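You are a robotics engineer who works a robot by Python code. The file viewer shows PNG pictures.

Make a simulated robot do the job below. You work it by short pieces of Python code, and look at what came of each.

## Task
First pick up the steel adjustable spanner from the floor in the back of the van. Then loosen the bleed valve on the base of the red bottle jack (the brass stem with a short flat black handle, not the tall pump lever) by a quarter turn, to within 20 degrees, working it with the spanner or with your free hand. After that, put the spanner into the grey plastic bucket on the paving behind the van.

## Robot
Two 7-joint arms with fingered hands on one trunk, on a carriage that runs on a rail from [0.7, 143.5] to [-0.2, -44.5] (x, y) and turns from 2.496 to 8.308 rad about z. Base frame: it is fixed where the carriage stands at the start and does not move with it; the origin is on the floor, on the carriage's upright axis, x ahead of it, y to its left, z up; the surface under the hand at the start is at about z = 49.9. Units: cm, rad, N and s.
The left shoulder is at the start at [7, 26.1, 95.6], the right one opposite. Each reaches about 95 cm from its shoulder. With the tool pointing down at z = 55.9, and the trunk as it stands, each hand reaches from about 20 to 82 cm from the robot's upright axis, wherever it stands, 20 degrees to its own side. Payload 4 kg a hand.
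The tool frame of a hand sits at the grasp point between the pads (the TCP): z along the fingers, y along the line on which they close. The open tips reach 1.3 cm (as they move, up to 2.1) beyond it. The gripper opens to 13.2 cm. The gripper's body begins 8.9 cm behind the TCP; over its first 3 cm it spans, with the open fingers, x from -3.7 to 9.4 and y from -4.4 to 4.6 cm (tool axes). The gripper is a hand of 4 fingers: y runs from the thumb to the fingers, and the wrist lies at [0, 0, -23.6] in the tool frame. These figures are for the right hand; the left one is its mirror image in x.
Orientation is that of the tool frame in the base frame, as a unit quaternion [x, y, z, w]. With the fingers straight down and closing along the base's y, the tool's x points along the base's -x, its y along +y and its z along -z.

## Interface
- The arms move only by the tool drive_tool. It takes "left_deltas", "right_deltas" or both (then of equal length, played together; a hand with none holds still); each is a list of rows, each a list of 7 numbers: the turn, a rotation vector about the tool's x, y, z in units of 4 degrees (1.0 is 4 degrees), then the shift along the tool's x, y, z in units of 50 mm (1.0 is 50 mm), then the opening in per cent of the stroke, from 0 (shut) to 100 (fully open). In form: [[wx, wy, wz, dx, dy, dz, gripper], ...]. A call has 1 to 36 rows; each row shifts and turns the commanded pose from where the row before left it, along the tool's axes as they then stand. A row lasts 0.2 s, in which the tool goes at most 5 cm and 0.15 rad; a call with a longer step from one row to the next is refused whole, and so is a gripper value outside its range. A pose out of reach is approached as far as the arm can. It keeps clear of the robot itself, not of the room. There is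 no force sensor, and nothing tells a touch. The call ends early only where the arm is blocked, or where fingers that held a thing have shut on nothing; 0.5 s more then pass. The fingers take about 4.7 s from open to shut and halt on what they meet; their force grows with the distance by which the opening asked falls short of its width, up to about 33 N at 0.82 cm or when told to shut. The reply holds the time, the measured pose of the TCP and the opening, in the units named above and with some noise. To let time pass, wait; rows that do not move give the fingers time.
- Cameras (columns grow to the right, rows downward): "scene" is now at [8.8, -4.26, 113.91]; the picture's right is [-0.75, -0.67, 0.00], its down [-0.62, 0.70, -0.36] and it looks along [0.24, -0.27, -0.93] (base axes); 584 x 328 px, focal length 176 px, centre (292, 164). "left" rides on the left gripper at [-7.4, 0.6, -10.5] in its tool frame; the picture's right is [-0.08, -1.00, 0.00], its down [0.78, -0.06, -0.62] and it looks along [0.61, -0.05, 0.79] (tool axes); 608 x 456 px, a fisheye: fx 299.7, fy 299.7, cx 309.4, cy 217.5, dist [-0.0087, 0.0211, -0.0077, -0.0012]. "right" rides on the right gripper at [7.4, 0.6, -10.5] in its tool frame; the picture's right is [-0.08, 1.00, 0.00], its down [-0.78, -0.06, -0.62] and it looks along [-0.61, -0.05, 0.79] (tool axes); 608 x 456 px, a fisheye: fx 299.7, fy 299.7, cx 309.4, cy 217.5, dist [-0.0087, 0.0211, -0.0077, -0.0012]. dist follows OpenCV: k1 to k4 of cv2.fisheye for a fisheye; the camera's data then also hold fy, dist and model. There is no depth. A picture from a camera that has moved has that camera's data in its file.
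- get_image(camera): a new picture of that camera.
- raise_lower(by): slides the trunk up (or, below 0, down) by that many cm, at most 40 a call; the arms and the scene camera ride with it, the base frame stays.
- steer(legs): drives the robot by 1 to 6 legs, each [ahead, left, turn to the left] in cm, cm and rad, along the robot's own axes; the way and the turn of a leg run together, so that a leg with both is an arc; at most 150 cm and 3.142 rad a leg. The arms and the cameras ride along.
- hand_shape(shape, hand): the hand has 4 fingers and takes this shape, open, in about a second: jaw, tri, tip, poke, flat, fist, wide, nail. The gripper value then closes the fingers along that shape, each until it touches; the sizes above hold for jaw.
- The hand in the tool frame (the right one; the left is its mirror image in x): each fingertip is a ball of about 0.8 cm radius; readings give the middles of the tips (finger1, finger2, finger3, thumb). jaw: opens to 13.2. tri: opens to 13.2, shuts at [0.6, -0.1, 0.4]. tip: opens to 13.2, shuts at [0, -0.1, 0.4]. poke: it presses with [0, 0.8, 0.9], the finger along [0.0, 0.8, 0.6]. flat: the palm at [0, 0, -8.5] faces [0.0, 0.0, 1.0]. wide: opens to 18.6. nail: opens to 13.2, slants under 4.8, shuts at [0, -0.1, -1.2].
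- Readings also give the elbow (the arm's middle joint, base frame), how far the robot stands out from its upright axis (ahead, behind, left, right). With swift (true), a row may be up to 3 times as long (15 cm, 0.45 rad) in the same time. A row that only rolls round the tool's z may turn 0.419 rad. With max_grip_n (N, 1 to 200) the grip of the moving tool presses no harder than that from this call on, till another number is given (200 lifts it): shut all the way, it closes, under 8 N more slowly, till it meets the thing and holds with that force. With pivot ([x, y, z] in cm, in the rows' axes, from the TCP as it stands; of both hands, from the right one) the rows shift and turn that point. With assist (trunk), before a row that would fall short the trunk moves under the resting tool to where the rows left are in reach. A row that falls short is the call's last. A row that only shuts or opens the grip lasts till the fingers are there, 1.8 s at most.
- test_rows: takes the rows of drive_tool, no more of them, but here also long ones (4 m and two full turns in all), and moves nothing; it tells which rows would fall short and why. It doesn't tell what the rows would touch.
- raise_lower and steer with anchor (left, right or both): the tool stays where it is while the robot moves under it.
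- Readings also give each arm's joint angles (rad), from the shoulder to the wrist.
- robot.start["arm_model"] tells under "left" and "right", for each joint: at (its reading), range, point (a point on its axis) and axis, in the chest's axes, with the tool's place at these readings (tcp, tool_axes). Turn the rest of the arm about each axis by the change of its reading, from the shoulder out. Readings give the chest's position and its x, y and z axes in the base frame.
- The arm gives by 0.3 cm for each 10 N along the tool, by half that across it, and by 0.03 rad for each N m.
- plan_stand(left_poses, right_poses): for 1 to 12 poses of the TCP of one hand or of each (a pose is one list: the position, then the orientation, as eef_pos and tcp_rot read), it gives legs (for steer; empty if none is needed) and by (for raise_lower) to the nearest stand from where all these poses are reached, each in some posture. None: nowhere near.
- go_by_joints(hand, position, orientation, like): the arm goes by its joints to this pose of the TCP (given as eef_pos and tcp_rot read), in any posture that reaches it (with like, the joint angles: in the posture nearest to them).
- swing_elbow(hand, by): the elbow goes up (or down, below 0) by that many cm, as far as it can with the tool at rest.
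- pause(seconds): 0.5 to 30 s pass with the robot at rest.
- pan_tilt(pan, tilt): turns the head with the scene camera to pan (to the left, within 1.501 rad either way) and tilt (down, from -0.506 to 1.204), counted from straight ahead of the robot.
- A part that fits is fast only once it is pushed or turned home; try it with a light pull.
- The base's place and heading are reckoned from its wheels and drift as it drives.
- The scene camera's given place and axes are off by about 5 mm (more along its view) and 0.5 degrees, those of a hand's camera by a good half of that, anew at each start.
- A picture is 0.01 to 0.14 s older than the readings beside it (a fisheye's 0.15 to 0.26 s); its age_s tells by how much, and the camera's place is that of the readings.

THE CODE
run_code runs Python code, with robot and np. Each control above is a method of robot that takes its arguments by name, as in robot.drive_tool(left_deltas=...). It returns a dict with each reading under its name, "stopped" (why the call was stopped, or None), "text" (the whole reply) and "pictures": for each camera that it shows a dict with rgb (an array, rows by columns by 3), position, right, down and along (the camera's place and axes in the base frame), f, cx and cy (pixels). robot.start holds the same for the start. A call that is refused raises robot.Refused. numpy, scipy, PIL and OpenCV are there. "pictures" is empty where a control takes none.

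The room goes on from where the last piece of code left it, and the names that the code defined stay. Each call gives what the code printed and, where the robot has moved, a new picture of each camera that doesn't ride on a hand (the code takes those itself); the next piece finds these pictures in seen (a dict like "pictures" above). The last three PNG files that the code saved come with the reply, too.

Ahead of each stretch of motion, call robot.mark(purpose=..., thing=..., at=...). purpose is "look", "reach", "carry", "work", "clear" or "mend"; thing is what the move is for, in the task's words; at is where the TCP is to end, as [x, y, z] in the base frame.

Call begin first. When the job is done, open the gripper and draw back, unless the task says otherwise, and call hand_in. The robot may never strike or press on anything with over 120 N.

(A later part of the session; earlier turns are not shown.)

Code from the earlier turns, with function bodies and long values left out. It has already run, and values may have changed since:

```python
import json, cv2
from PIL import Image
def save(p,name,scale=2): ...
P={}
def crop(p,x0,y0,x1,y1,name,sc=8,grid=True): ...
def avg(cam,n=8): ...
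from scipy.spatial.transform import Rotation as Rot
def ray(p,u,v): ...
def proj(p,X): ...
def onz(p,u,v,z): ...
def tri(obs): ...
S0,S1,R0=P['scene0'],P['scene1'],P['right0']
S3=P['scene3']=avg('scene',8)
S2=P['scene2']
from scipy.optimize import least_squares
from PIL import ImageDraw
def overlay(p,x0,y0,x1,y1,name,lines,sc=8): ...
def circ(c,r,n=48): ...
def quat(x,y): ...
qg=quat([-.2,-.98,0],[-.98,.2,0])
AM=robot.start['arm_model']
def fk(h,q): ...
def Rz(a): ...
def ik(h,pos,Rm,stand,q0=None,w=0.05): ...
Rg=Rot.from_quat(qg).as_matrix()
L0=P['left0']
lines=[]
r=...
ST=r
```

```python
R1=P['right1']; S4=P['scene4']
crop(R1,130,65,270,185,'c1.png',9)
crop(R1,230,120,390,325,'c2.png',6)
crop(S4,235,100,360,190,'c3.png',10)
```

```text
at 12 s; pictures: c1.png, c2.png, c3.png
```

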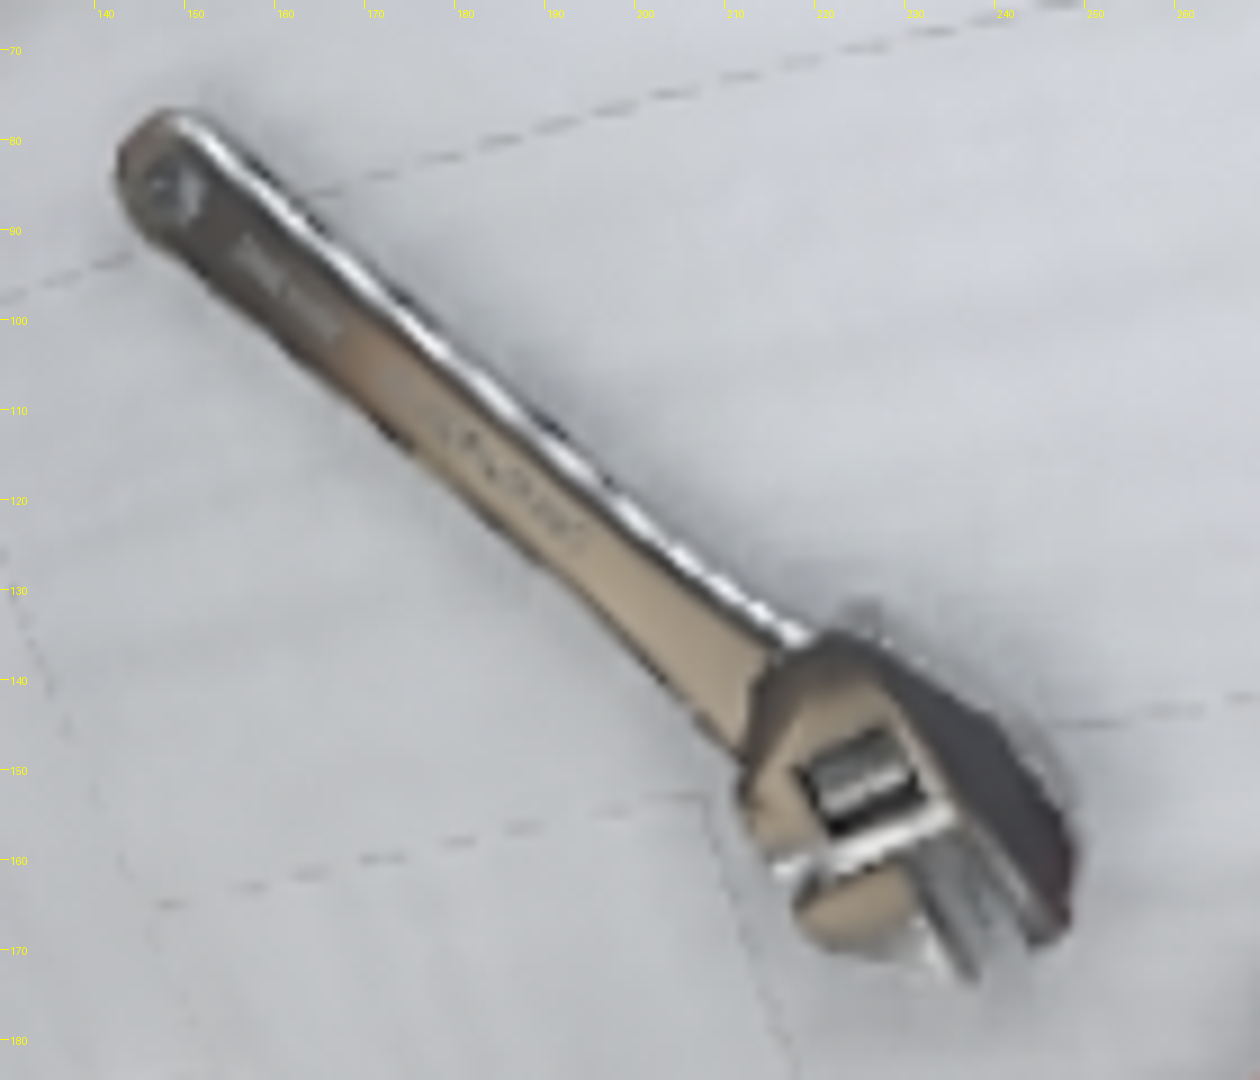

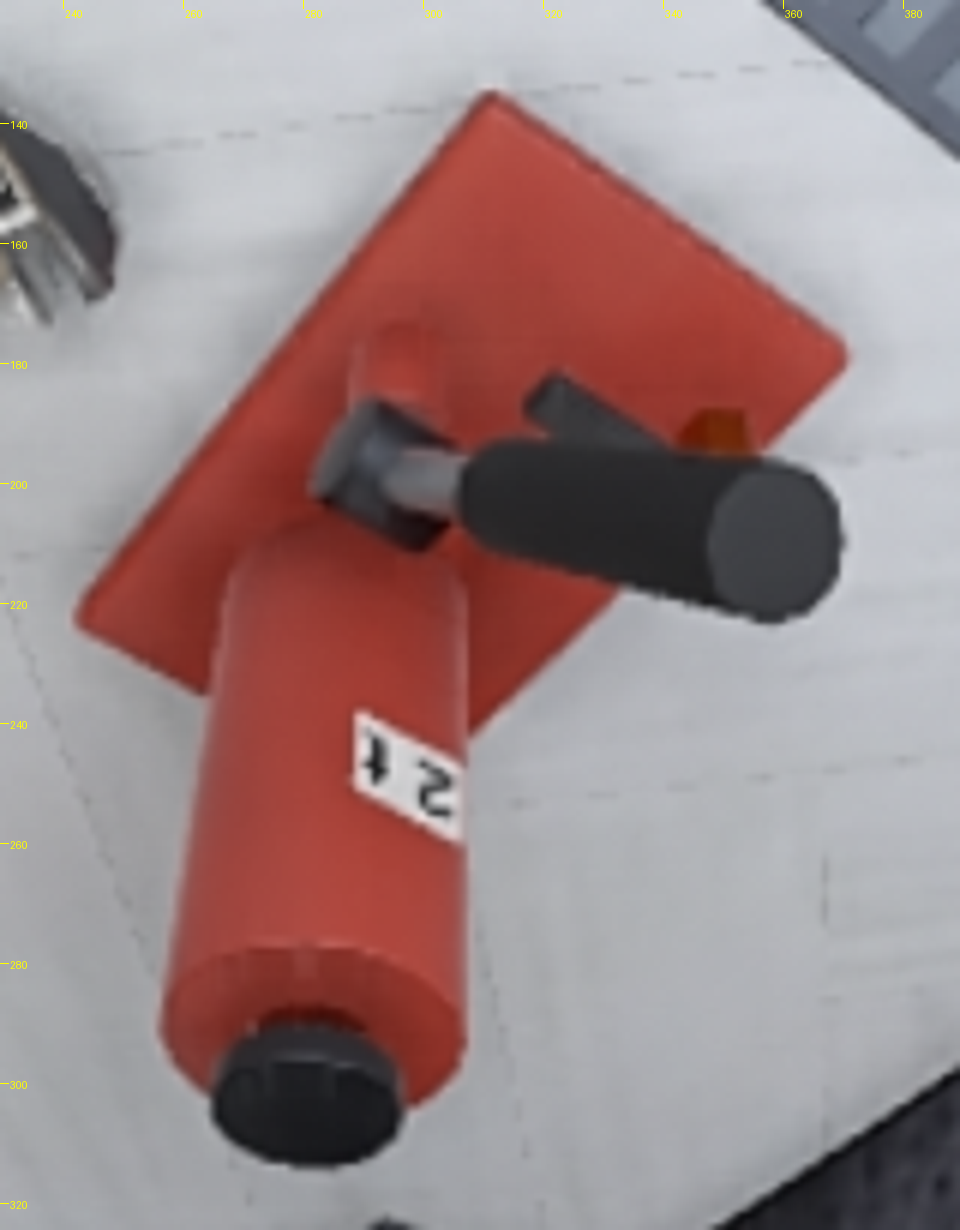

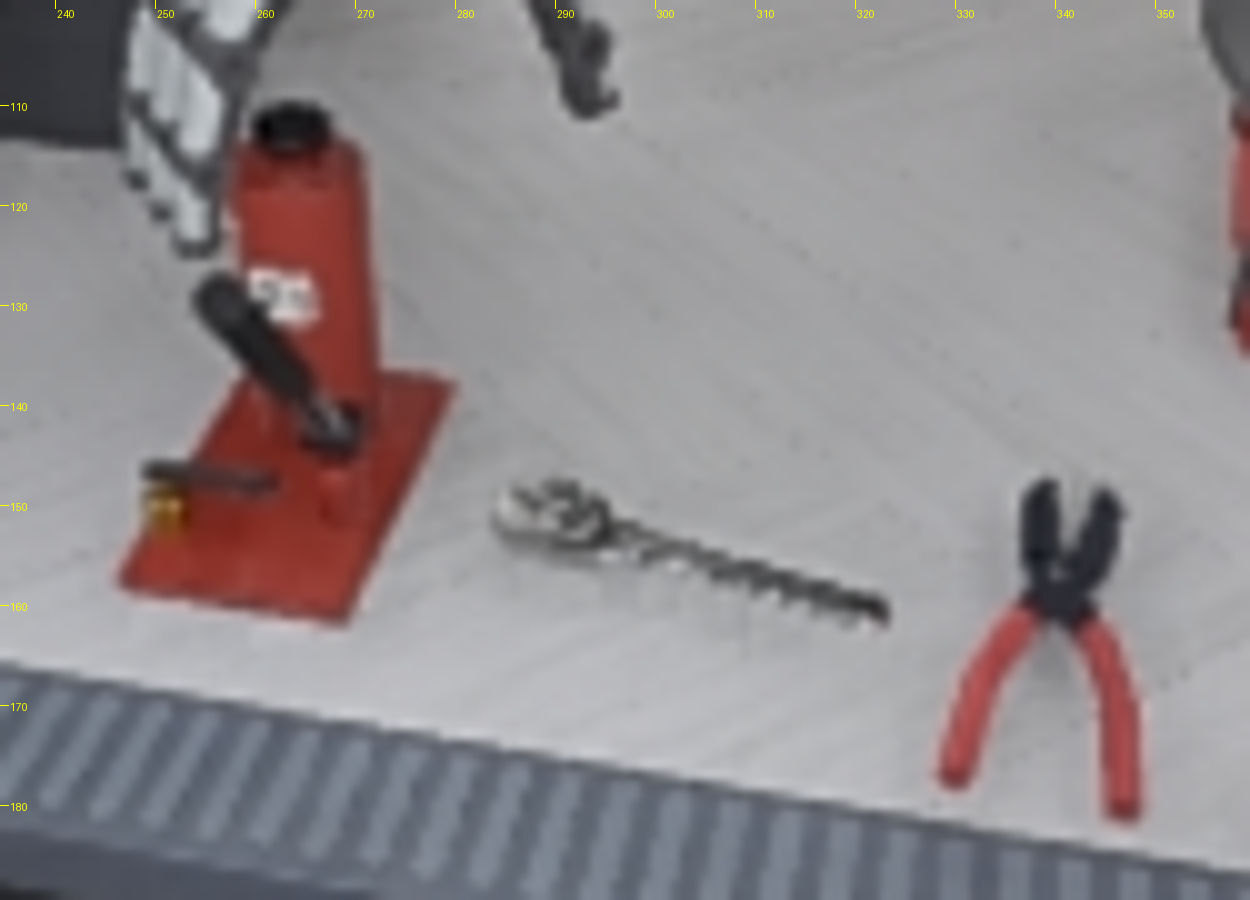

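```python
OBS={
'bNL':[('scene0',74,206.6),('scene1',254.3,169.7),('right0',589.8,119),('scene2',438.7,249.2),('right1',371,178.5),('scene4',246.2,157.2)],
'bNR':[('scene0',105,183),('scene1',274.8,174.5),('right0',558.5,113.3),('scene2',466.8,281.3),('right1',311.3,135.5),('scene4',268.8,161.2)],
'bFR':[('scene0',80,150),('scene1',286.3,151.3),('right0',536,190.7),('scene2',516,273.4),('right1',241.7,224),('scene4',279.8,137.5)],
'htip':[('scene0',76,181),('scene1',269,161.7),('right0',578,140),('scene2',471.8,261.2),('right1',319.7,185.5),('scene4',261.7,147.4)],
'htail':[('scene0',55,195.5),('scene1',257.3,159.8),('right0',595,141.5),('scene2',454.8,243.6),('scene4',248.8,146)],
'lever':[('scene0',29.5,178.5),('scene1',263.8,148.3),('scene2',486.3,245.3),('right1',358.5,209.5),('scene4',256.3,128.8)],
'saddle':[('scene2',519.5,232.3),('right1',280.5,304.5),('scene4',263.6,111.6)],
'plL':[('scene0',178.5,138.3),('scene1',329.3,195),('right0',449,84),('left0',486.5,38.5),('scene4',329.7,177.7),('right1',153.5,5.5)],
'plR':[('scene0',194,127.5),('scene1',345.3,199.5),('right0',411,80),('left0',518.5,52.5),('scene4',346.6,181.2)],
'jaw1':[('scene0',103.5,156.5),('right0',534,155),('right1',245,168.5)],
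'jaw2':[('scene0',103.5,152.5),('right0',529,160.5),('right1',237.5,173)],
'end':[('scene0',157,130),('scene1',325.3,177.5),('scene4',323.3,160.5),('right1',144,81)],
}
CAL={c:np.zeros(6) for c in['scene','left','right']}
def camof(n): return n.rstrip('0123456789')
def cor(p,a):
    q=dict(p); M=np.c_[p['right'],p['down'],p['along']]; q['position']=p['position']+M@a[3:]
    M=M@Rot.from_rotvec(a[:3]).as_matrix(); q['right'],q['down'],q['along']=M.T; return q
def C(n): return cor(P[n],CAL[camof(n)])
def ba(show=True):
    global X
    names=list(OBS); X0=[tri([(C(n),u,v) for n,u,v in OBS[k]])[0] for k in names]; cams=list(CAL)
    sig={'scene':np.array([.009]*3+[.5,.5,.8]),'left':np.array([.006]*3+[.3,.3,.45]),'right':np.array([.006]*3+[.3,.3,.45])}
    def f(z):
        cal={c:z[6*i:6*i+6]*sig[c] for i,c in enumerate(cams)}; Xs=z[18:].reshape(-1,3); res=[z[:18]]
        cache={}
        for k,x in zip(names,Xs):
            for n,u,v in OBS[k]:
                if n not in cache: cache[n]=cor(P[n],cal[camof(n)])
                res.append((proj(cache[n],x)-[u,v])/(0.5 if camof(n)=='scene' else 0.8))
        return np.concatenate(res)
    s=least_squares(f,np.r_[np.concatenate([CAL[c]/sig[c] for c in cams]),np.ravel(X0)],loss='soft_l1',f_scale=2)
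    for i,c in enumerate(cams): CAL[c]=s.x[6*i:6*i+6]*sig[c]; print(c,np.degrees(CAL[c][:3]),CAL[c][3:])
    X=dict(zip(names,s.x[18:].reshape(-1,3)))
    if show:
        for k in names: print(k,X[k],' '.join(f"{n}:{np.linalg.norm(proj(C(n),X[k])-[u,v]):.1f}" for n,u,v in OBS[k]))
ba()
c=C('right1')
for u,v,z in [(149,85.5,50.9),(170,103,51.1),(186,117.5,51.3),(199,129,51.4),(211,141,51.5),(225,151,52.2)]: print(onz(c,u,v,z))
print(onz(c,188,127,51.2),onz(c,197,117.5,50.9))
```

```text
scene [-0.23  0.19 -0.19] [0.73 0.12 0.1 ]
left [-0.12 -0.15 -0.01] [-0.07  0.05  0.26]
right [-0.09  0.32  0.14] [0.45 0.13 0.21]
bNL [69.97 39.87 50.94] scene0:0.4 scene1:0.3 right0:0.7 scene2:0.5 right1:0.3 scene4:0.2
bNR [69.84 28.22 51.15] scene0:0.4 scene1:0.2 right0:1.0 scene2:0.4 right1:0.3 scene4:0.4
bFR [89.66 28.32 51.18] scene0:0.1 scene1:0.6 right0:0.2 scene2:0.3 right1:0.8 scene4:0.3
htip [73.82 32.54 55.23] scene0:0.4 scene1:0.5 right0:0.2 scene2:0.2 right1:0.1 scene4:0.5
htail [73.71 39.22 55.31] scene0:0.5 scene1:0.2 right0:0.4 scene2:0.1 scene4:0.3
lever [66.64 30.55 70.13] scene0:0.3 scene1:0.4 scene2:0.2 right1:0.4 scene4:0.3
saddle [84.37 34.04 68.23] scene2:0.2 right1:0.1 scene4:0.1
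plL [66.   -0.37 50.67] scene0:0.3 scene1:0.3 right0:1.2 left0:0.1 scene4:0.4 right1:0.3
plR [65.63 -7.61 50.6 ] scene0:0.5 scene1:0.2 right0:1.2 left0:0.2 scene4:0.3
jaw1 [79.7  23.29 51.63] scene0:0.2 right0:0.1 right1:0.2
jaw2 [81.31 22.69 51.34] scene0:0.6 right0:0.5 right1:0.6
end [76.43  3.21 50.29] scene0:0.5 scene1:0.1 scene4:0.5 right1:0.1
[76.38  4.45 50.9 ]
[77.    8.63 51.1 ]
[77.6  11.82 51.3 ]
[78.08 14.35 51.4 ]
[78.71 16.78 51.5 ]
[78.56 19.31 52.2 ]
[78.82 12.73 51.2 ] [76.92 13.22 50.9 ]
at 12 s; pictures: none, as the robot has not moved
```

```python
from scipy.spatial.transform import Slerp
def pose(h,st=None):
    st=st or ST
    return np.array(st[h+'_eef_pos'],float), Rot.from_quat(st[h+'_tcp_rot']).as_matrix()
def rows_from(p0,R0,path):
    rows=[]; p,R=p0,R0
    for pn,Rn,g in path:
        w=Rot.from_matrix(R.T@Rn).as_rotvec()/np.radians(4); d=R.T@(np.array(pn)-p)/5
        rows.append([*map(float,w),*map(float,d),float(g)]); p,R=np.array(pn,float),Rn
    return rows
def bez(ps,t):
    ps=[np.array(p,float) for p in ps]
    while len(ps)>1: ps=[a*(1-t)+b*t for a,b in zip(ps,ps[1:])]
    return ps[0]
def seg(ps,R0,R1,g0,g1,n,ease=True):
    sl=Slerp([0,1],Rot.from_matrix([R0,R1])); out=[]
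    for i in range(1,n+1):
        t=i/n; s=(0.35*t+0.65*(3*t*t-2*t**3)) if ease else t; s=min(s,1)
        out.append((bez(ps,s),sl(s).as_matrix(),g0+(g1-g0)*t))
    return out
def show(r):
    for k in ['stopped','time','left_eef_pos','left_tcp_rot','left_width','left_fingertips','left_joint angles','left_elbow','right_eef_pos','right_tcp_rot','right_width','right_fingertips','right_joint angles','right_elbow','robot x, y, heading','chest position']: print(k,r.get(k))
Rg=Rot.from_quat(quat([-.19,-.98,0],[-.98,.19,0])).as_matrix()
p0,Rr=pose('right')
path=seg([p0,[77.8,12.3,73],[77.8,12.3,56.5]],Rr,Rg,95,33,16)
rows=rows_from(p0,Rr,path)
print(robot.test_rows(right_deltas=rows)['text'])
robot.mark(purpose="reach", thing="steel adjustable spanner", at=[77.8,12.3,51.3])
ST=robot.drive_tool(right_deltas=rows); show(ST)
P['right2']=avg('right'); P['scene5']=avg('scene'); save(P['right2'],'r2.png',2)
```

```text
every row is in reach
right fingertips at the last pose, as now bent (base frame): [[70.2, 11.5, 55.9], [70.6, 13.8, 55.9], [71.0, 16.0, 55.9], [85.2, 11.0, 56.0]]
stopped None
time 15.7
left_eef_pos [24.22, 58.08, 77.42]
left_tcp_rot [-0.352, 0.936, 0.0, -0.001]
left_width 13.18
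left_fingertips [[-2.22, 7.47, 0.53], [0.03, 7.34, 0.47], [2.25, 7.41, 0.53], [-0.01, -7.59, 0.45]]
left_joint angles [1.576, 0.763, -1.134, 1.48, -1.609, 2.007, -0.86]
left_elbow [-5.68, 61.04, 86.93]
right_eef_pos [77.86, 12.23, 56.36]
right_tcp_rot [-0.637, 0.771, -0.002, -0.001]
right_width 4.4
right_fingertips [[2.35, 2.94, 0.52], [0.0, 2.9, 0.47], [-2.35, 2.91, 0.49], [0.01, -3.13, 0.32]]
right_joint angles [1.443, 0.81, -1.496, 0.983, -1.639, 1.508, 1.082]
right_elbow [59.67, -15.47, 82.16]
robot x, y, heading [0.11, -0.18, 0.717]
chest position [-0.05, -0.07, 85.67]
at 16 s; pictures: scene, r2.png
```

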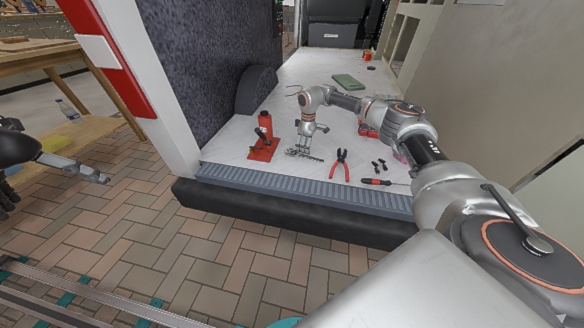

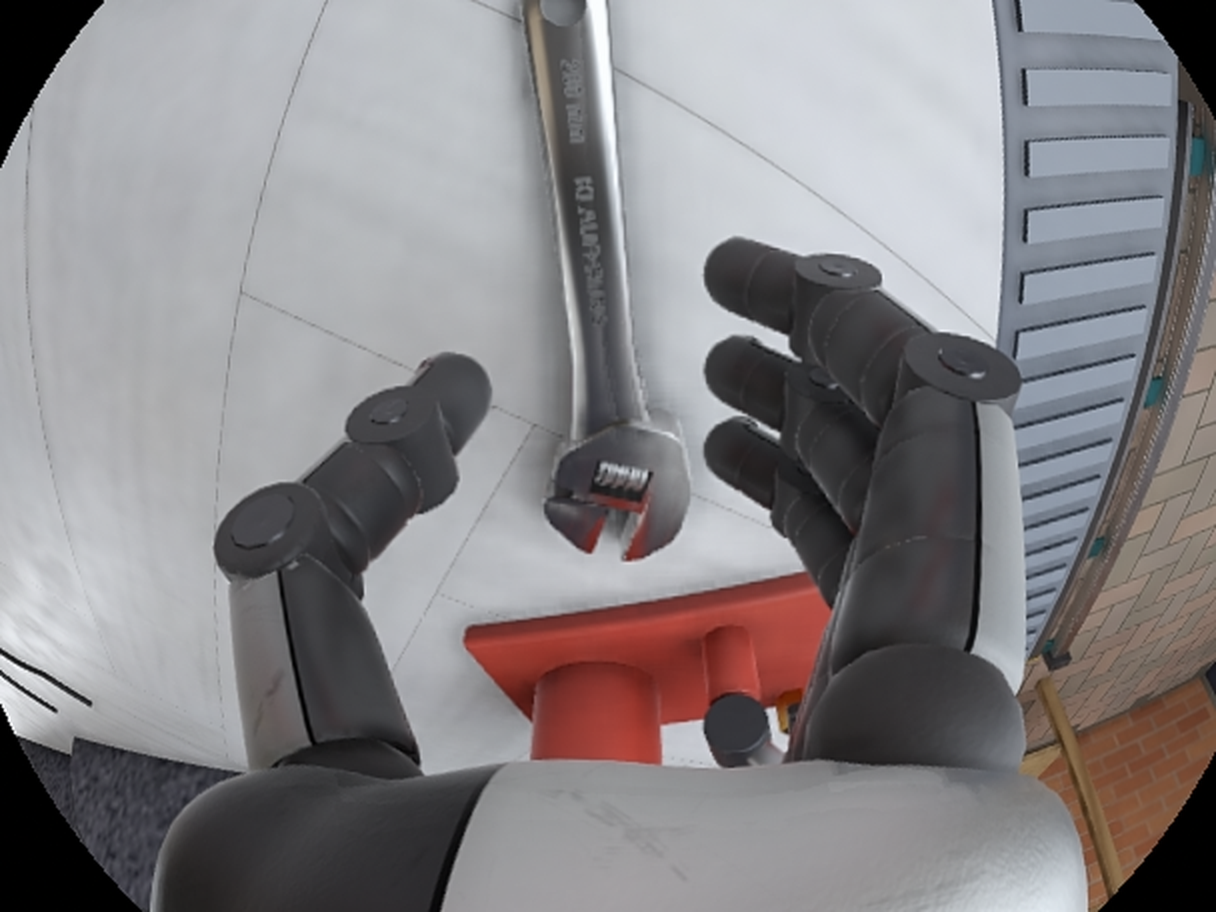

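```python
OBS['jaw1'].append(('right2',314,279)); OBS['jaw2'].append(('right2',294.5,276)); OBS['bFR'].append(('right2',232,320))
OBS['floorT']=[('right2',265.5,212),('right1',207.3,152.7)]
OBS['floorT2']=[('right2',120.7,146.3),('right1',147,165.2)]
OBS['worm']=[('right2',310,240),('right1',224.7,151),('right0',521,151)]
OBS['hole']=[('right2',281,2),('right1',148.8,85.5)]
ba()
c=C('right2'); p0,Rr=pose('right')
for (a,b,v,z) in [(263,305.5,20,50.5),(275,309.5,90,50.7),(283,314.5,150,50.9),(285,322,200,51.0)]:
    A,B=onz(c,a,v,z),onz(c,b,v,z); print(Rr.T@(A-p0),Rr.T@(B-p0),(A+B)/2)
tips=[[p0+Rr@t] for t in ST['right_fingertips']]
overlay(c,180,0,440,300,'c1.png',tips+[[t[0]-[0,0,5]] for t in tips],4)
```

```text
scene [-0.27  0.21 -0.11] [0.83 0.05 0.07]
left [-0.12 -0.11  0.01] [-0.03  0.06  0.22]
right [-0.16  0.2   0.21] [0.36 0.09 0.13]
bNL [70.12 39.8  50.86] scene0:0.3 scene1:0.3 right0:0.7 scene2:0.5 right1:0.4 scene4:0.2
bNR [69.97 28.13 51.08] scene0:0.4 scene1:0.3 right0:1.0 scene2:0.4 right1:0.4 scene4:0.4
bFR [89.85 28.22 50.99] scene0:0.1 scene1:0.6 right0:0.4 scene2:0.4 right1:1.2 scene4:0.2 right2:0.9
htip [73.97 32.45 55.16] scene0:0.4 scene1:0.6 right0:0.2 scene2:0.1 right1:0.1 scene4:0.5
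htail [73.86 39.13 55.25] scene0:0.5 scene1:0.2 right0:0.4 scene2:0.2 scene4:0.3
lever [66.72 30.45 70.12] scene0:0.3 scene1:0.4 scene2:0.1 right1:0.4 scene4:0.3
saddle [84.66 34.   68.11] scene2:0.3 right1:0.2 scene4:0.1
plL [66.04 -0.52 50.64] scene0:0.3 scene1:0.3 right0:1.3 left0:0.2 scene4:0.4 right1:0.4
plR [65.66 -7.75 50.56] scene0:0.6 scene1:0.2 right0:1.2 left0:0.2 scene4:0.3
jaw1 [79.88 23.17 51.53] scene0:0.2 right0:0.2 right1:0.3 right2:0.1
jaw2 [81.31 22.51 51.43] scene0:0.5 right0:0.8 right1:0.5 right2:0.2
end [76.5   3.04 50.26] scene0:0.6 scene1:0.1 scene4:0.5 right1:0.2
floorT [81.81 16.98 49.93] right2:0.1 right1:0.2
floorT2 [90.06  8.71 49.78] right2:0.2 right1:0.6
worm [79.11 19.13 51.41] right2:0.0 right1:0.1 right0:0.2
hole [76.49  4.2  50.81] right2:0.0 right1:0.1
[ 7.29 -1.2   5.89] [7.04 0.97 5.89] [76.63  5.15 50.5 ]
[ 3.34 -1.01  5.68] [3.16 0.86 5.67] [77.32  9.   50.7 ]
[-0.28 -0.98  5.46] [-0.44  0.87  5.46] [77.99 12.55 50.9 ]
[-3.79 -1.29  5.35] [-3.99  1.11  5.34] [78.69 16.01 51.  ]
at 16 s; pictures: c1.png
```

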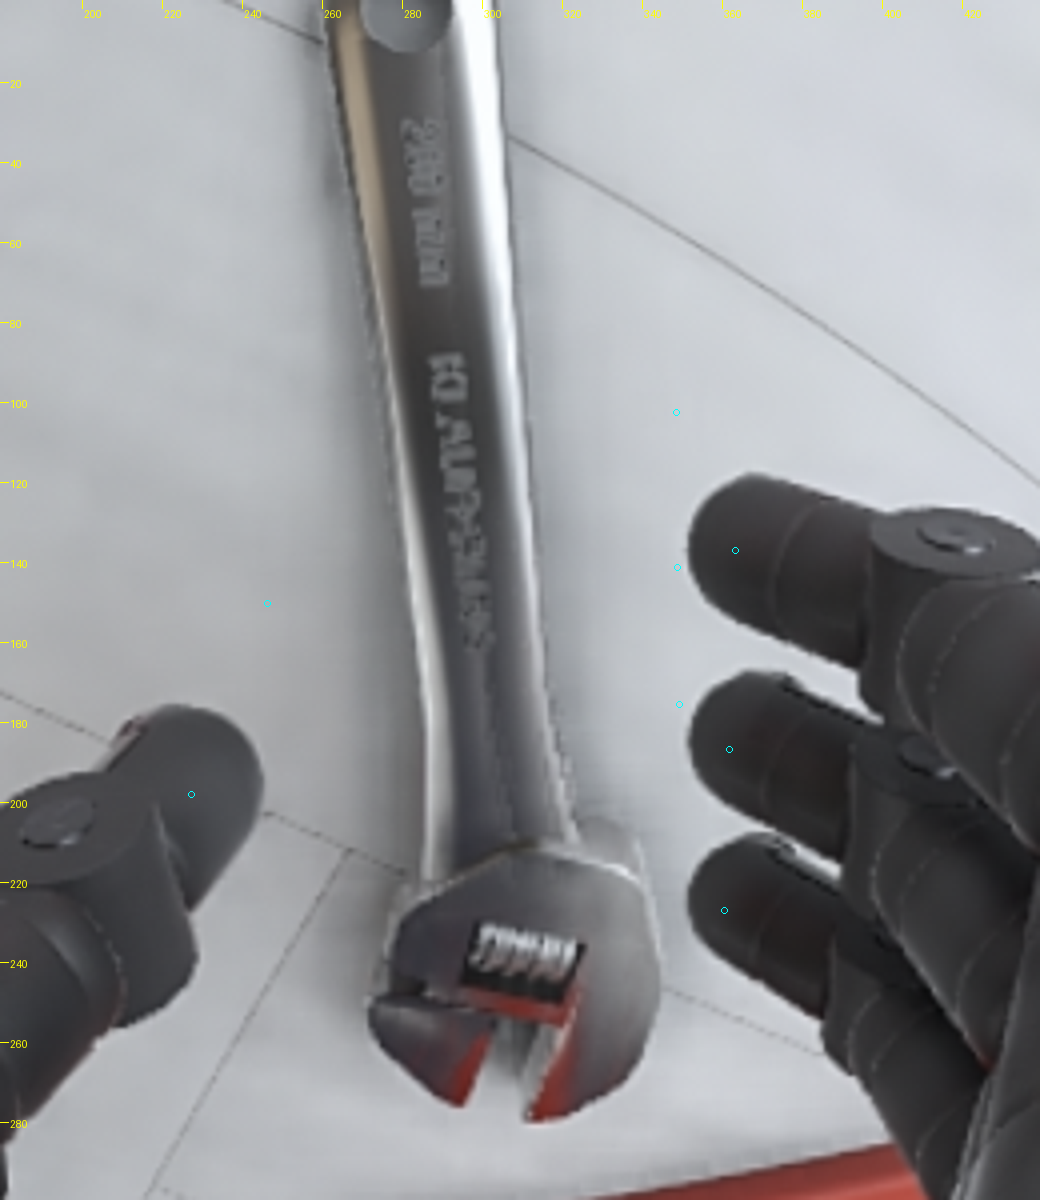

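```python
p0,Rr=pose('right')
path=seg([p0,[77.92,12.25,51.18]],Rr,Rr,33,27,5)
rows=rows_from(p0,Rr,path)+[[0,0,0,0,0,0,27],[0,0,0,0,0,0,0]]
ST=robot.drive_tool(right_deltas=rows); show(ST)
P['right3']=avg('right',4); save(P['right3'],'r3.png',2)
```

```text
stopped None
time 18.9
left_eef_pos [24.2, 58.04, 77.33]
left_tcp_rot [-0.352, 0.936, 0.0, 0.0]
left_width 13.18
left_fingertips [[-2.22, 7.47, 0.53], [0.03, 7.34, 0.47], [2.25, 7.41, 0.53], [-0.01, -7.59, 0.45]]
left_joint angles [1.574, 0.763, -1.134, 1.48, -1.609, 2.007, -0.86]
left_elbow [-5.68, 61.04, 86.93]
right_eef_pos [77.92, 12.34, 51.63]
right_tcp_rot [-0.637, 0.77, -0.001, 0.001]
right_width 1.47
right_fingertips [[2.28, 0.92, 0.35], [0.01, 0.87, 0.38], [-2.25, 1.02, 0.35], [0.09, -1.38, 0.05]]
right_joint angles [1.368, 0.787, -1.499, 0.941, -1.646, 1.428, 1.061]
right_elbow [59.76, -14.65, 80.12]
robot x, y, heading [0.11, -0.18, 0.717]
chest position [-0.13, 0.03, 85.67]
at 19 s; pictures: scene, r3.png
```

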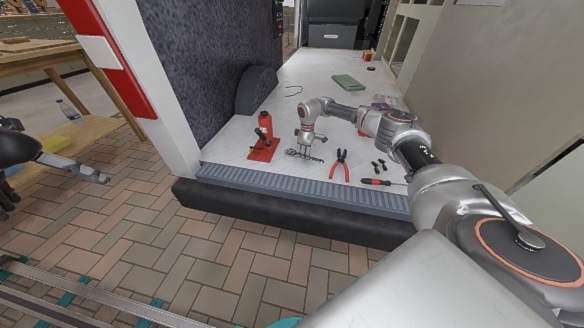

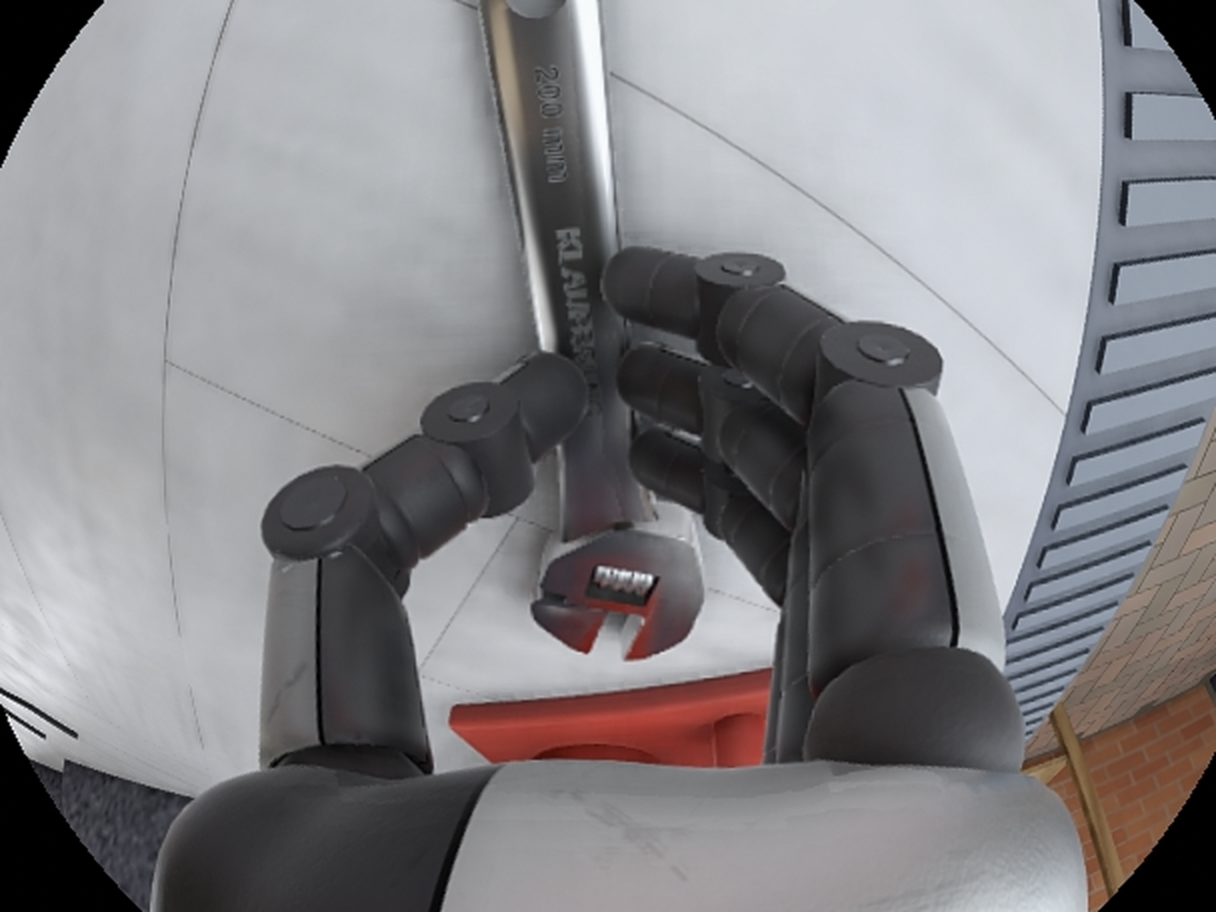

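```python
robot.mark(purpose="mend", thing="steel adjustable spanner", at=[78.0,12.6,54.0])
ST=robot.drive_tool(right_deltas=[[0,0,0,0,0,0,22],[0,0,0,-.03,0,-.28,26],[0,0,0,-.03,0,-.28,30]])
ST=robot.hand_shape(shape='nail',hand='right'); print(ST['right_fingertips'],ST['right_width'])
ST=robot.drive_tool(right_deltas=[[0,0,0,0,0,0,25]]*2); show(ST)
P['right4']=avg('right',4); save(P['right4'],'r4.png',2)
P['scene6']=avg('scene',6); crop(P['scene6'],270,100,350,180,'c1.png',12)
```

```text
[[2.24, 10.06, -0.97], [0.0, 7.36, 0.44], [-2.35, 9.62, -0.64], [-0.05, -7.19, 0.52]] 13.02
stopped None
time 23.8
left_eef_pos [24.2, 58.11, 77.35]
left_tcp_rot [-0.352, 0.936, 0.0, -0.001]
left_width 13.18
left_fingertips [[-2.22, 7.47, 0.53], [0.03, 7.34, 0.47], [2.25, 7.41, 0.53], [-0.01, -7.59, 0.45]]
left_joint angles [1.576, 0.763, -1.134, 1.48, -1.609, 2.007, -0.86]
left_elbow [-5.68, 61.04, 86.93]
right_eef_pos [78.02, 12.59, 54.1]
right_tcp_rot [-0.636, 0.772, -0.002, -0.001]
right_width 3.15
right_fingertips [[2.44, 10.21, -1.19], [-0.05, 2.29, -1.03], [-2.31, 10.36, -1.19], [0.01, -2.59, -1.17]]
right_joint angles [1.405, 0.791, -1.494, 0.955, -1.646, 1.471, 1.073]
right_elbow [59.44, -14.62, 81.21]
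robot x, y, heading [0.11, -0.18, 0.717]
chest position [-0.01, 0.04, 85.66]
at 24 s; pictures: scene, r4.png, c1.png
```

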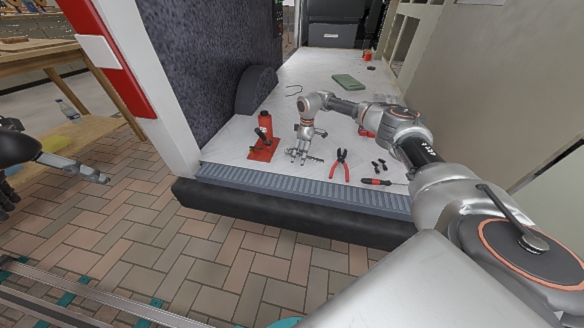

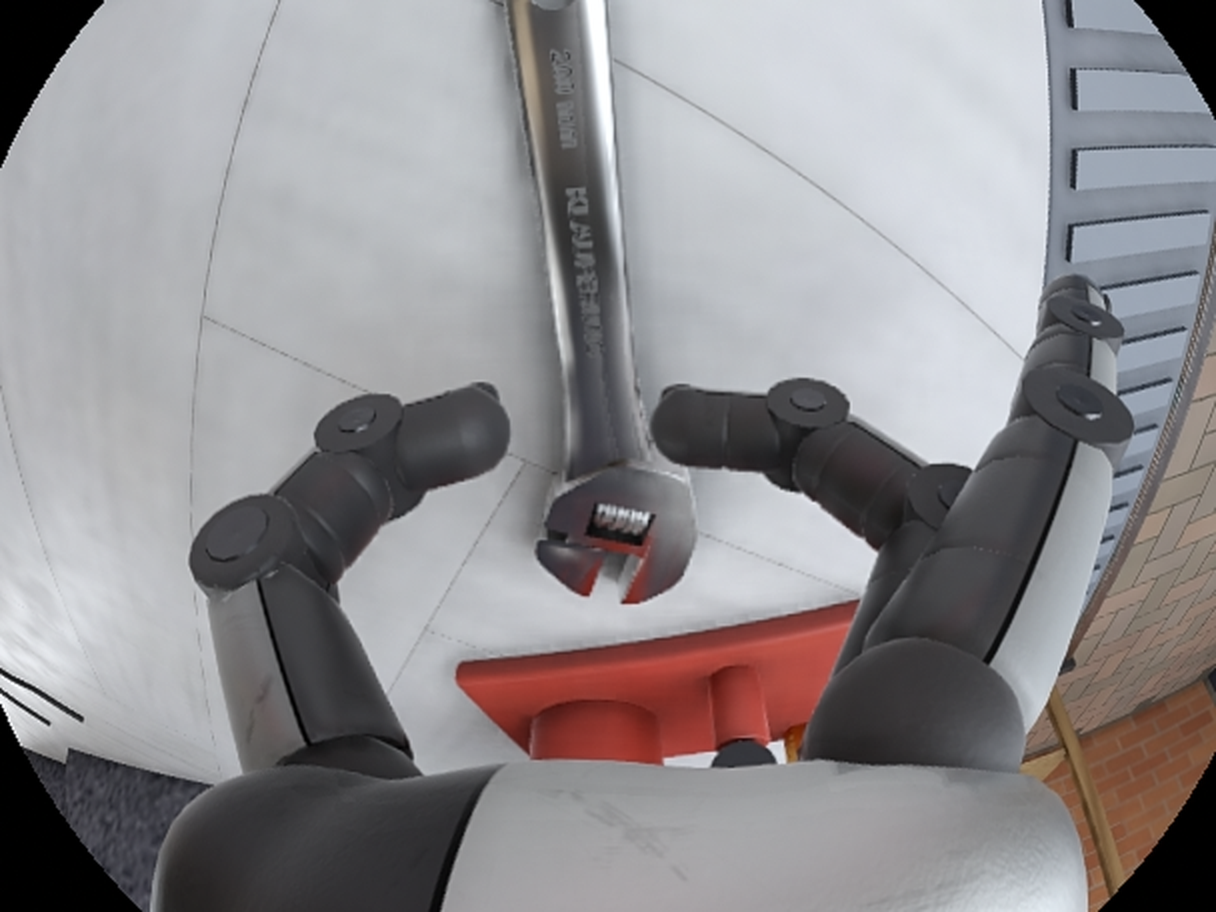

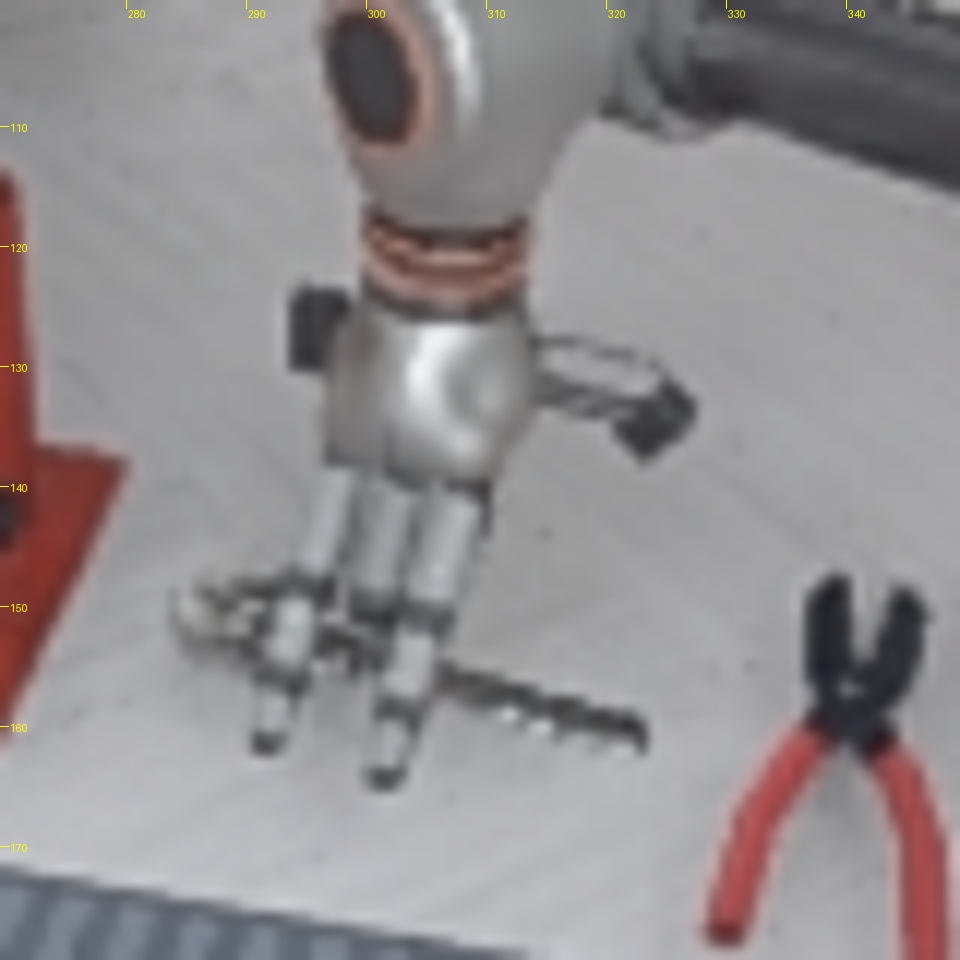

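```python
def ortho(p,x0,x1,y0,y1,z,res=40):
    xs=np.arange(x1,x0,-1/res); ys=np.arange(y1,y0,-1/res)
    Y,Xx=np.meshgrid(ys,xs); D=np.stack([Xx,Y,np.full_like(Y,z)],-1)-p['position']
    x,y,zz=D@p['right'],D@p['down'],D@p['along']
    if p.get('model')=='fisheye':
        r=np.hypot(x,y)+1e-9; t=np.arctan2(r,zz); k=p['dist']; td=t*(1+k[0]*t**2+k[1]*t**4+k[2]*t**6+k[3]*t**8)
        u=p['cx']+p['f']*td*x/r; v=p['cy']+p['fy']*td*y/r
    else: u=p['cx']+p['f']*x/zz; v=p['cy']+p['f']*y/zz
    im=Image.fromarray(cv2.remap(p['rgb'],u.astype(np.float32),v.astype(np.float32),cv2.INTER_CUBIC)); d=ImageDraw.Draw(im)
    st=1 if res>=30 else (2 if res>=15 else 10)
    for X_ in range(int(np.ceil(x0)),int(x1)+1):
        if X_%st==0: d.line([(0,(x1-X_)*res),(8,(x1-X_)*res)],fill=(0,0,255)); d.text((10,(x1-X_)*res-5),str(X_),fill=(0,0,255))
    for Y_ in range(int(np.ceil(y0)),int(y1)+1):
        if Y_%st==0: d.line([((y1-Y_)*res,0),((y1-Y_)*res,8)],fill=(0,0,255)); d.text(((y1-Y_)*res-5,10),str(Y_),fill=(0,0,255))
    return im
ims=[ortho(C(n),74,84,2,25,51.2,50) for n in ['right2','right4']]
Image.fromarray(np.vstack([np.array(i) for i in ims])).save('o.png')
```

```text
at 24 s; pictures: o.png
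```

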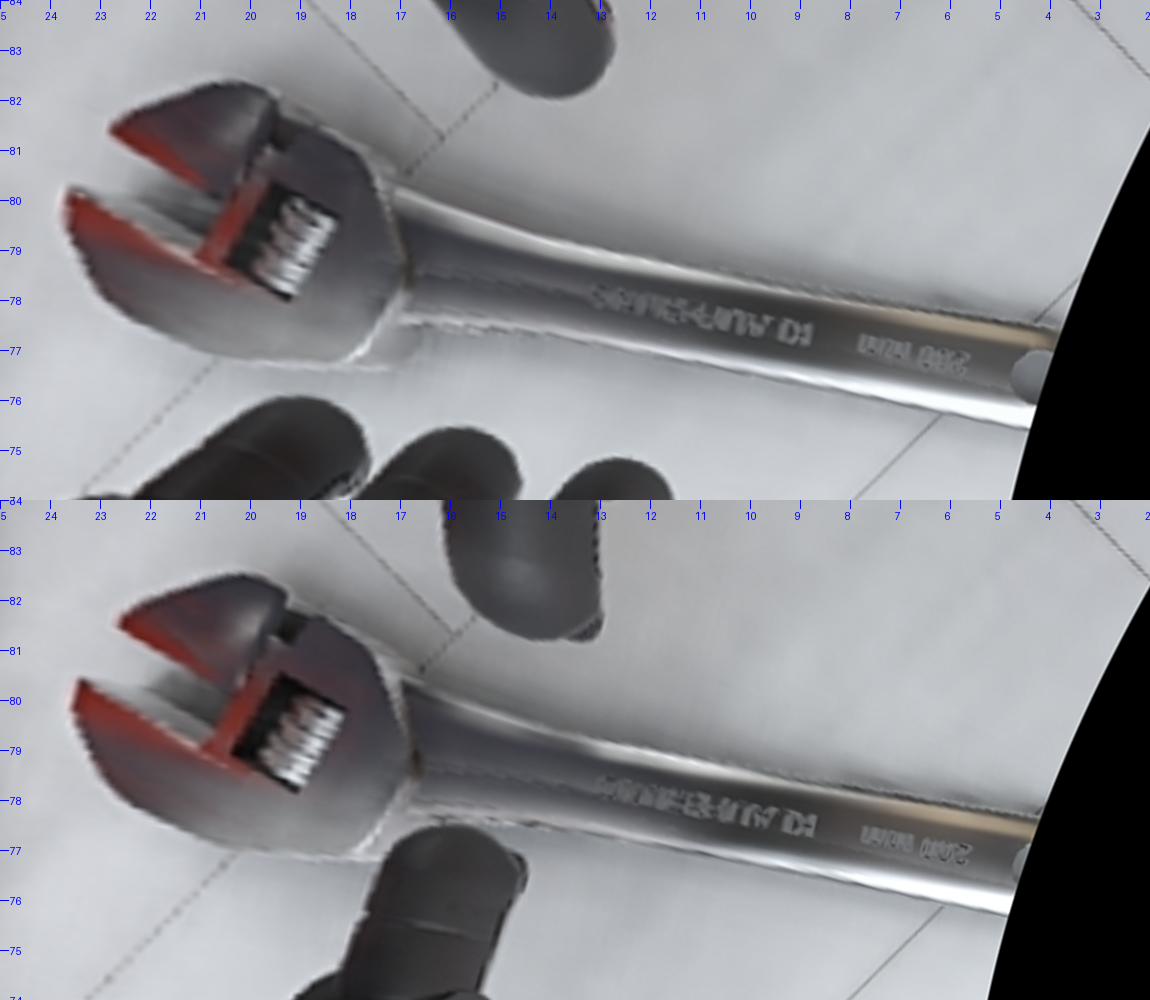

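```python
robot.mark(purpose="reach", thing="steel adjustable spanner", at=[78.35,14.25,49.7])
p0,Rr=pose('right')
path=seg([p0,[78.35,14.25,52.5],[78.35,14.25,49.68]],Rr,Rg,25,25,5)
ST=robot.drive_tool(right_deltas=rows_from(p0,Rr,path)); print(ST['right_eef_pos'],ST['right_fingertips'],ST['stopped'])
if not ST['stopped']:
    ST=robot.drive_tool(right_deltas=[[0,0,0,0,0,0,0]]*2,max_grip_n=6)
show(ST)
P['right5']=avg('right',4); save(P['right5'],'r5.png',2)
```

```text
[78.2, 14.3, 49.66] [[2.44, 10.21, -1.19], [-0.06, 2.44, -1.07], [-2.31, 10.28, -1.28], [0.01, -2.59, -1.17]] None
stopped None
time 27.1
left_eef_pos [24.17, 58.1, 77.37]
left_tcp_rot [-0.352, 0.936, 0.0, -0.001]
left_width 13.18
left_fingertips [[-2.22, 7.47, 0.53], [0.03, 7.34, 0.47], [2.25, 7.41, 0.53], [-0.01, -7.59, 0.45]]
left_joint angles [1.576, 0.763, -1.134, 1.48, -1.609, 2.007, -0.86]
left_elbow [-5.68, 61.04, 86.93]
right_eef_pos [78.18, 14.35, 49.72]
right_tcp_rot [-0.637, 0.771, 0.007, -0.002]
right_width 1.41
right_fingertips [[2.35, 9.72, -0.67], [-0.02, 1.3, -1.13], [-2.34, 9.67, -0.74], [-0.02, -2.05, -1.16]]
right_joint angles [1.34, 0.714, -1.489, 0.829, -1.639, 1.405, 1.023]
right_elbow [59.33, -12.3, 78.8]
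robot x, y, heading [0.11, -0.18, 0.717]
chest position [-0.04, 0.04, 85.66]
at 27 s; pictures: scene, r5.png
```

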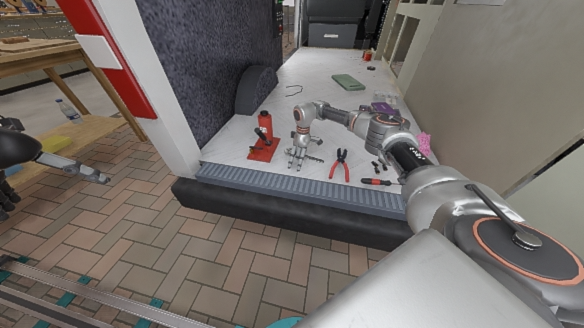

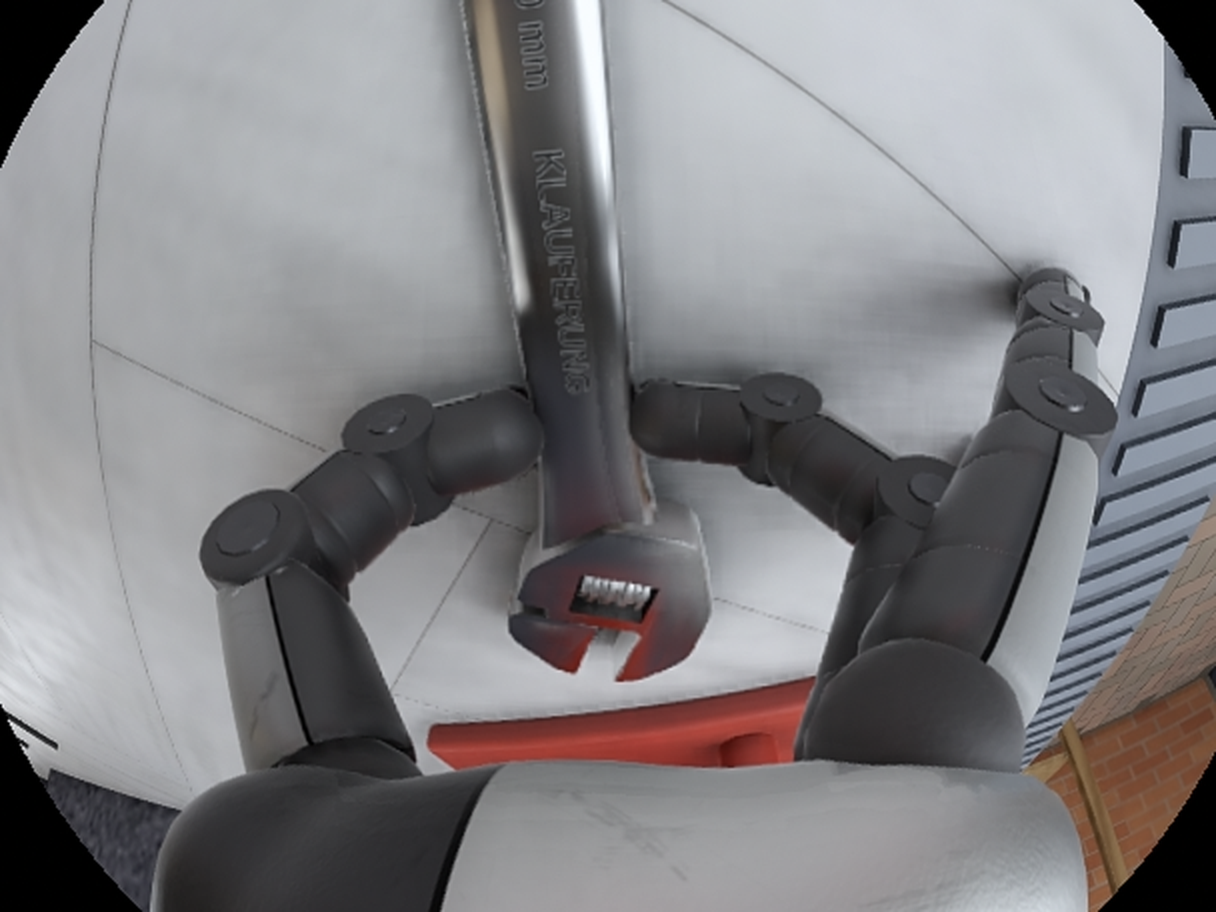

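```python
robot.mark(purpose="carry", thing="steel adjustable spanner", at=[78.3,14.3,53.5])
ST=robot.drive_tool(right_deltas=[[0,0,0,0,0,-.08,0]]+[[0,0,0,0,0,-.16,0]]*4,max_grip_n=12)
show(ST)
a=robot.get_image(camera='right')['pictures']['right']
P['right6']=avg('right',4); save(P['right6'],'r6.png',2)
P['scene7']=avg('scene',6); crop(P['scene7'],270,100,350,180,'c1.png',10)
```

```text
stopped None
time 28.5
left_eef_pos [24.21, 58.11, 77.36]
left_tcp_rot [-0.352, 0.936, 0.0, -0.001]
left_width 13.18
left_fingertips [[-2.22, 7.47, 0.53], [0.03, 7.34, 0.47], [2.25, 7.41, 0.53], [-0.01, -7.59, 0.45]]
left_joint angles [1.576, 0.763, -1.134, 1.48, -1.609, 2.007, -0.86]
left_elbow [-5.68, 61.04, 86.93]
right_eef_pos [78.27, 14.33, 53.19]
right_tcp_rot [-0.637, 0.771, 0.001, 0.001]
right_width 1.05
right_fingertips [[2.32, 8.55, 0.07], [-0.04, 1.05, -1.12], [-2.23, 8.9, -0.31], [0.06, -2.03, -1.06]]
right_joint angles [1.393, 0.738, -1.487, 0.88, -1.646, 1.457, 1.049]
right_elbow [59.74, -12.96, 80.64]
robot x, y, heading [0.11, -0.18, 0.717]
chest position [-0.0, 0.05, 85.66]
at 28 s; pictures: scene, r6.png, c1.png
```

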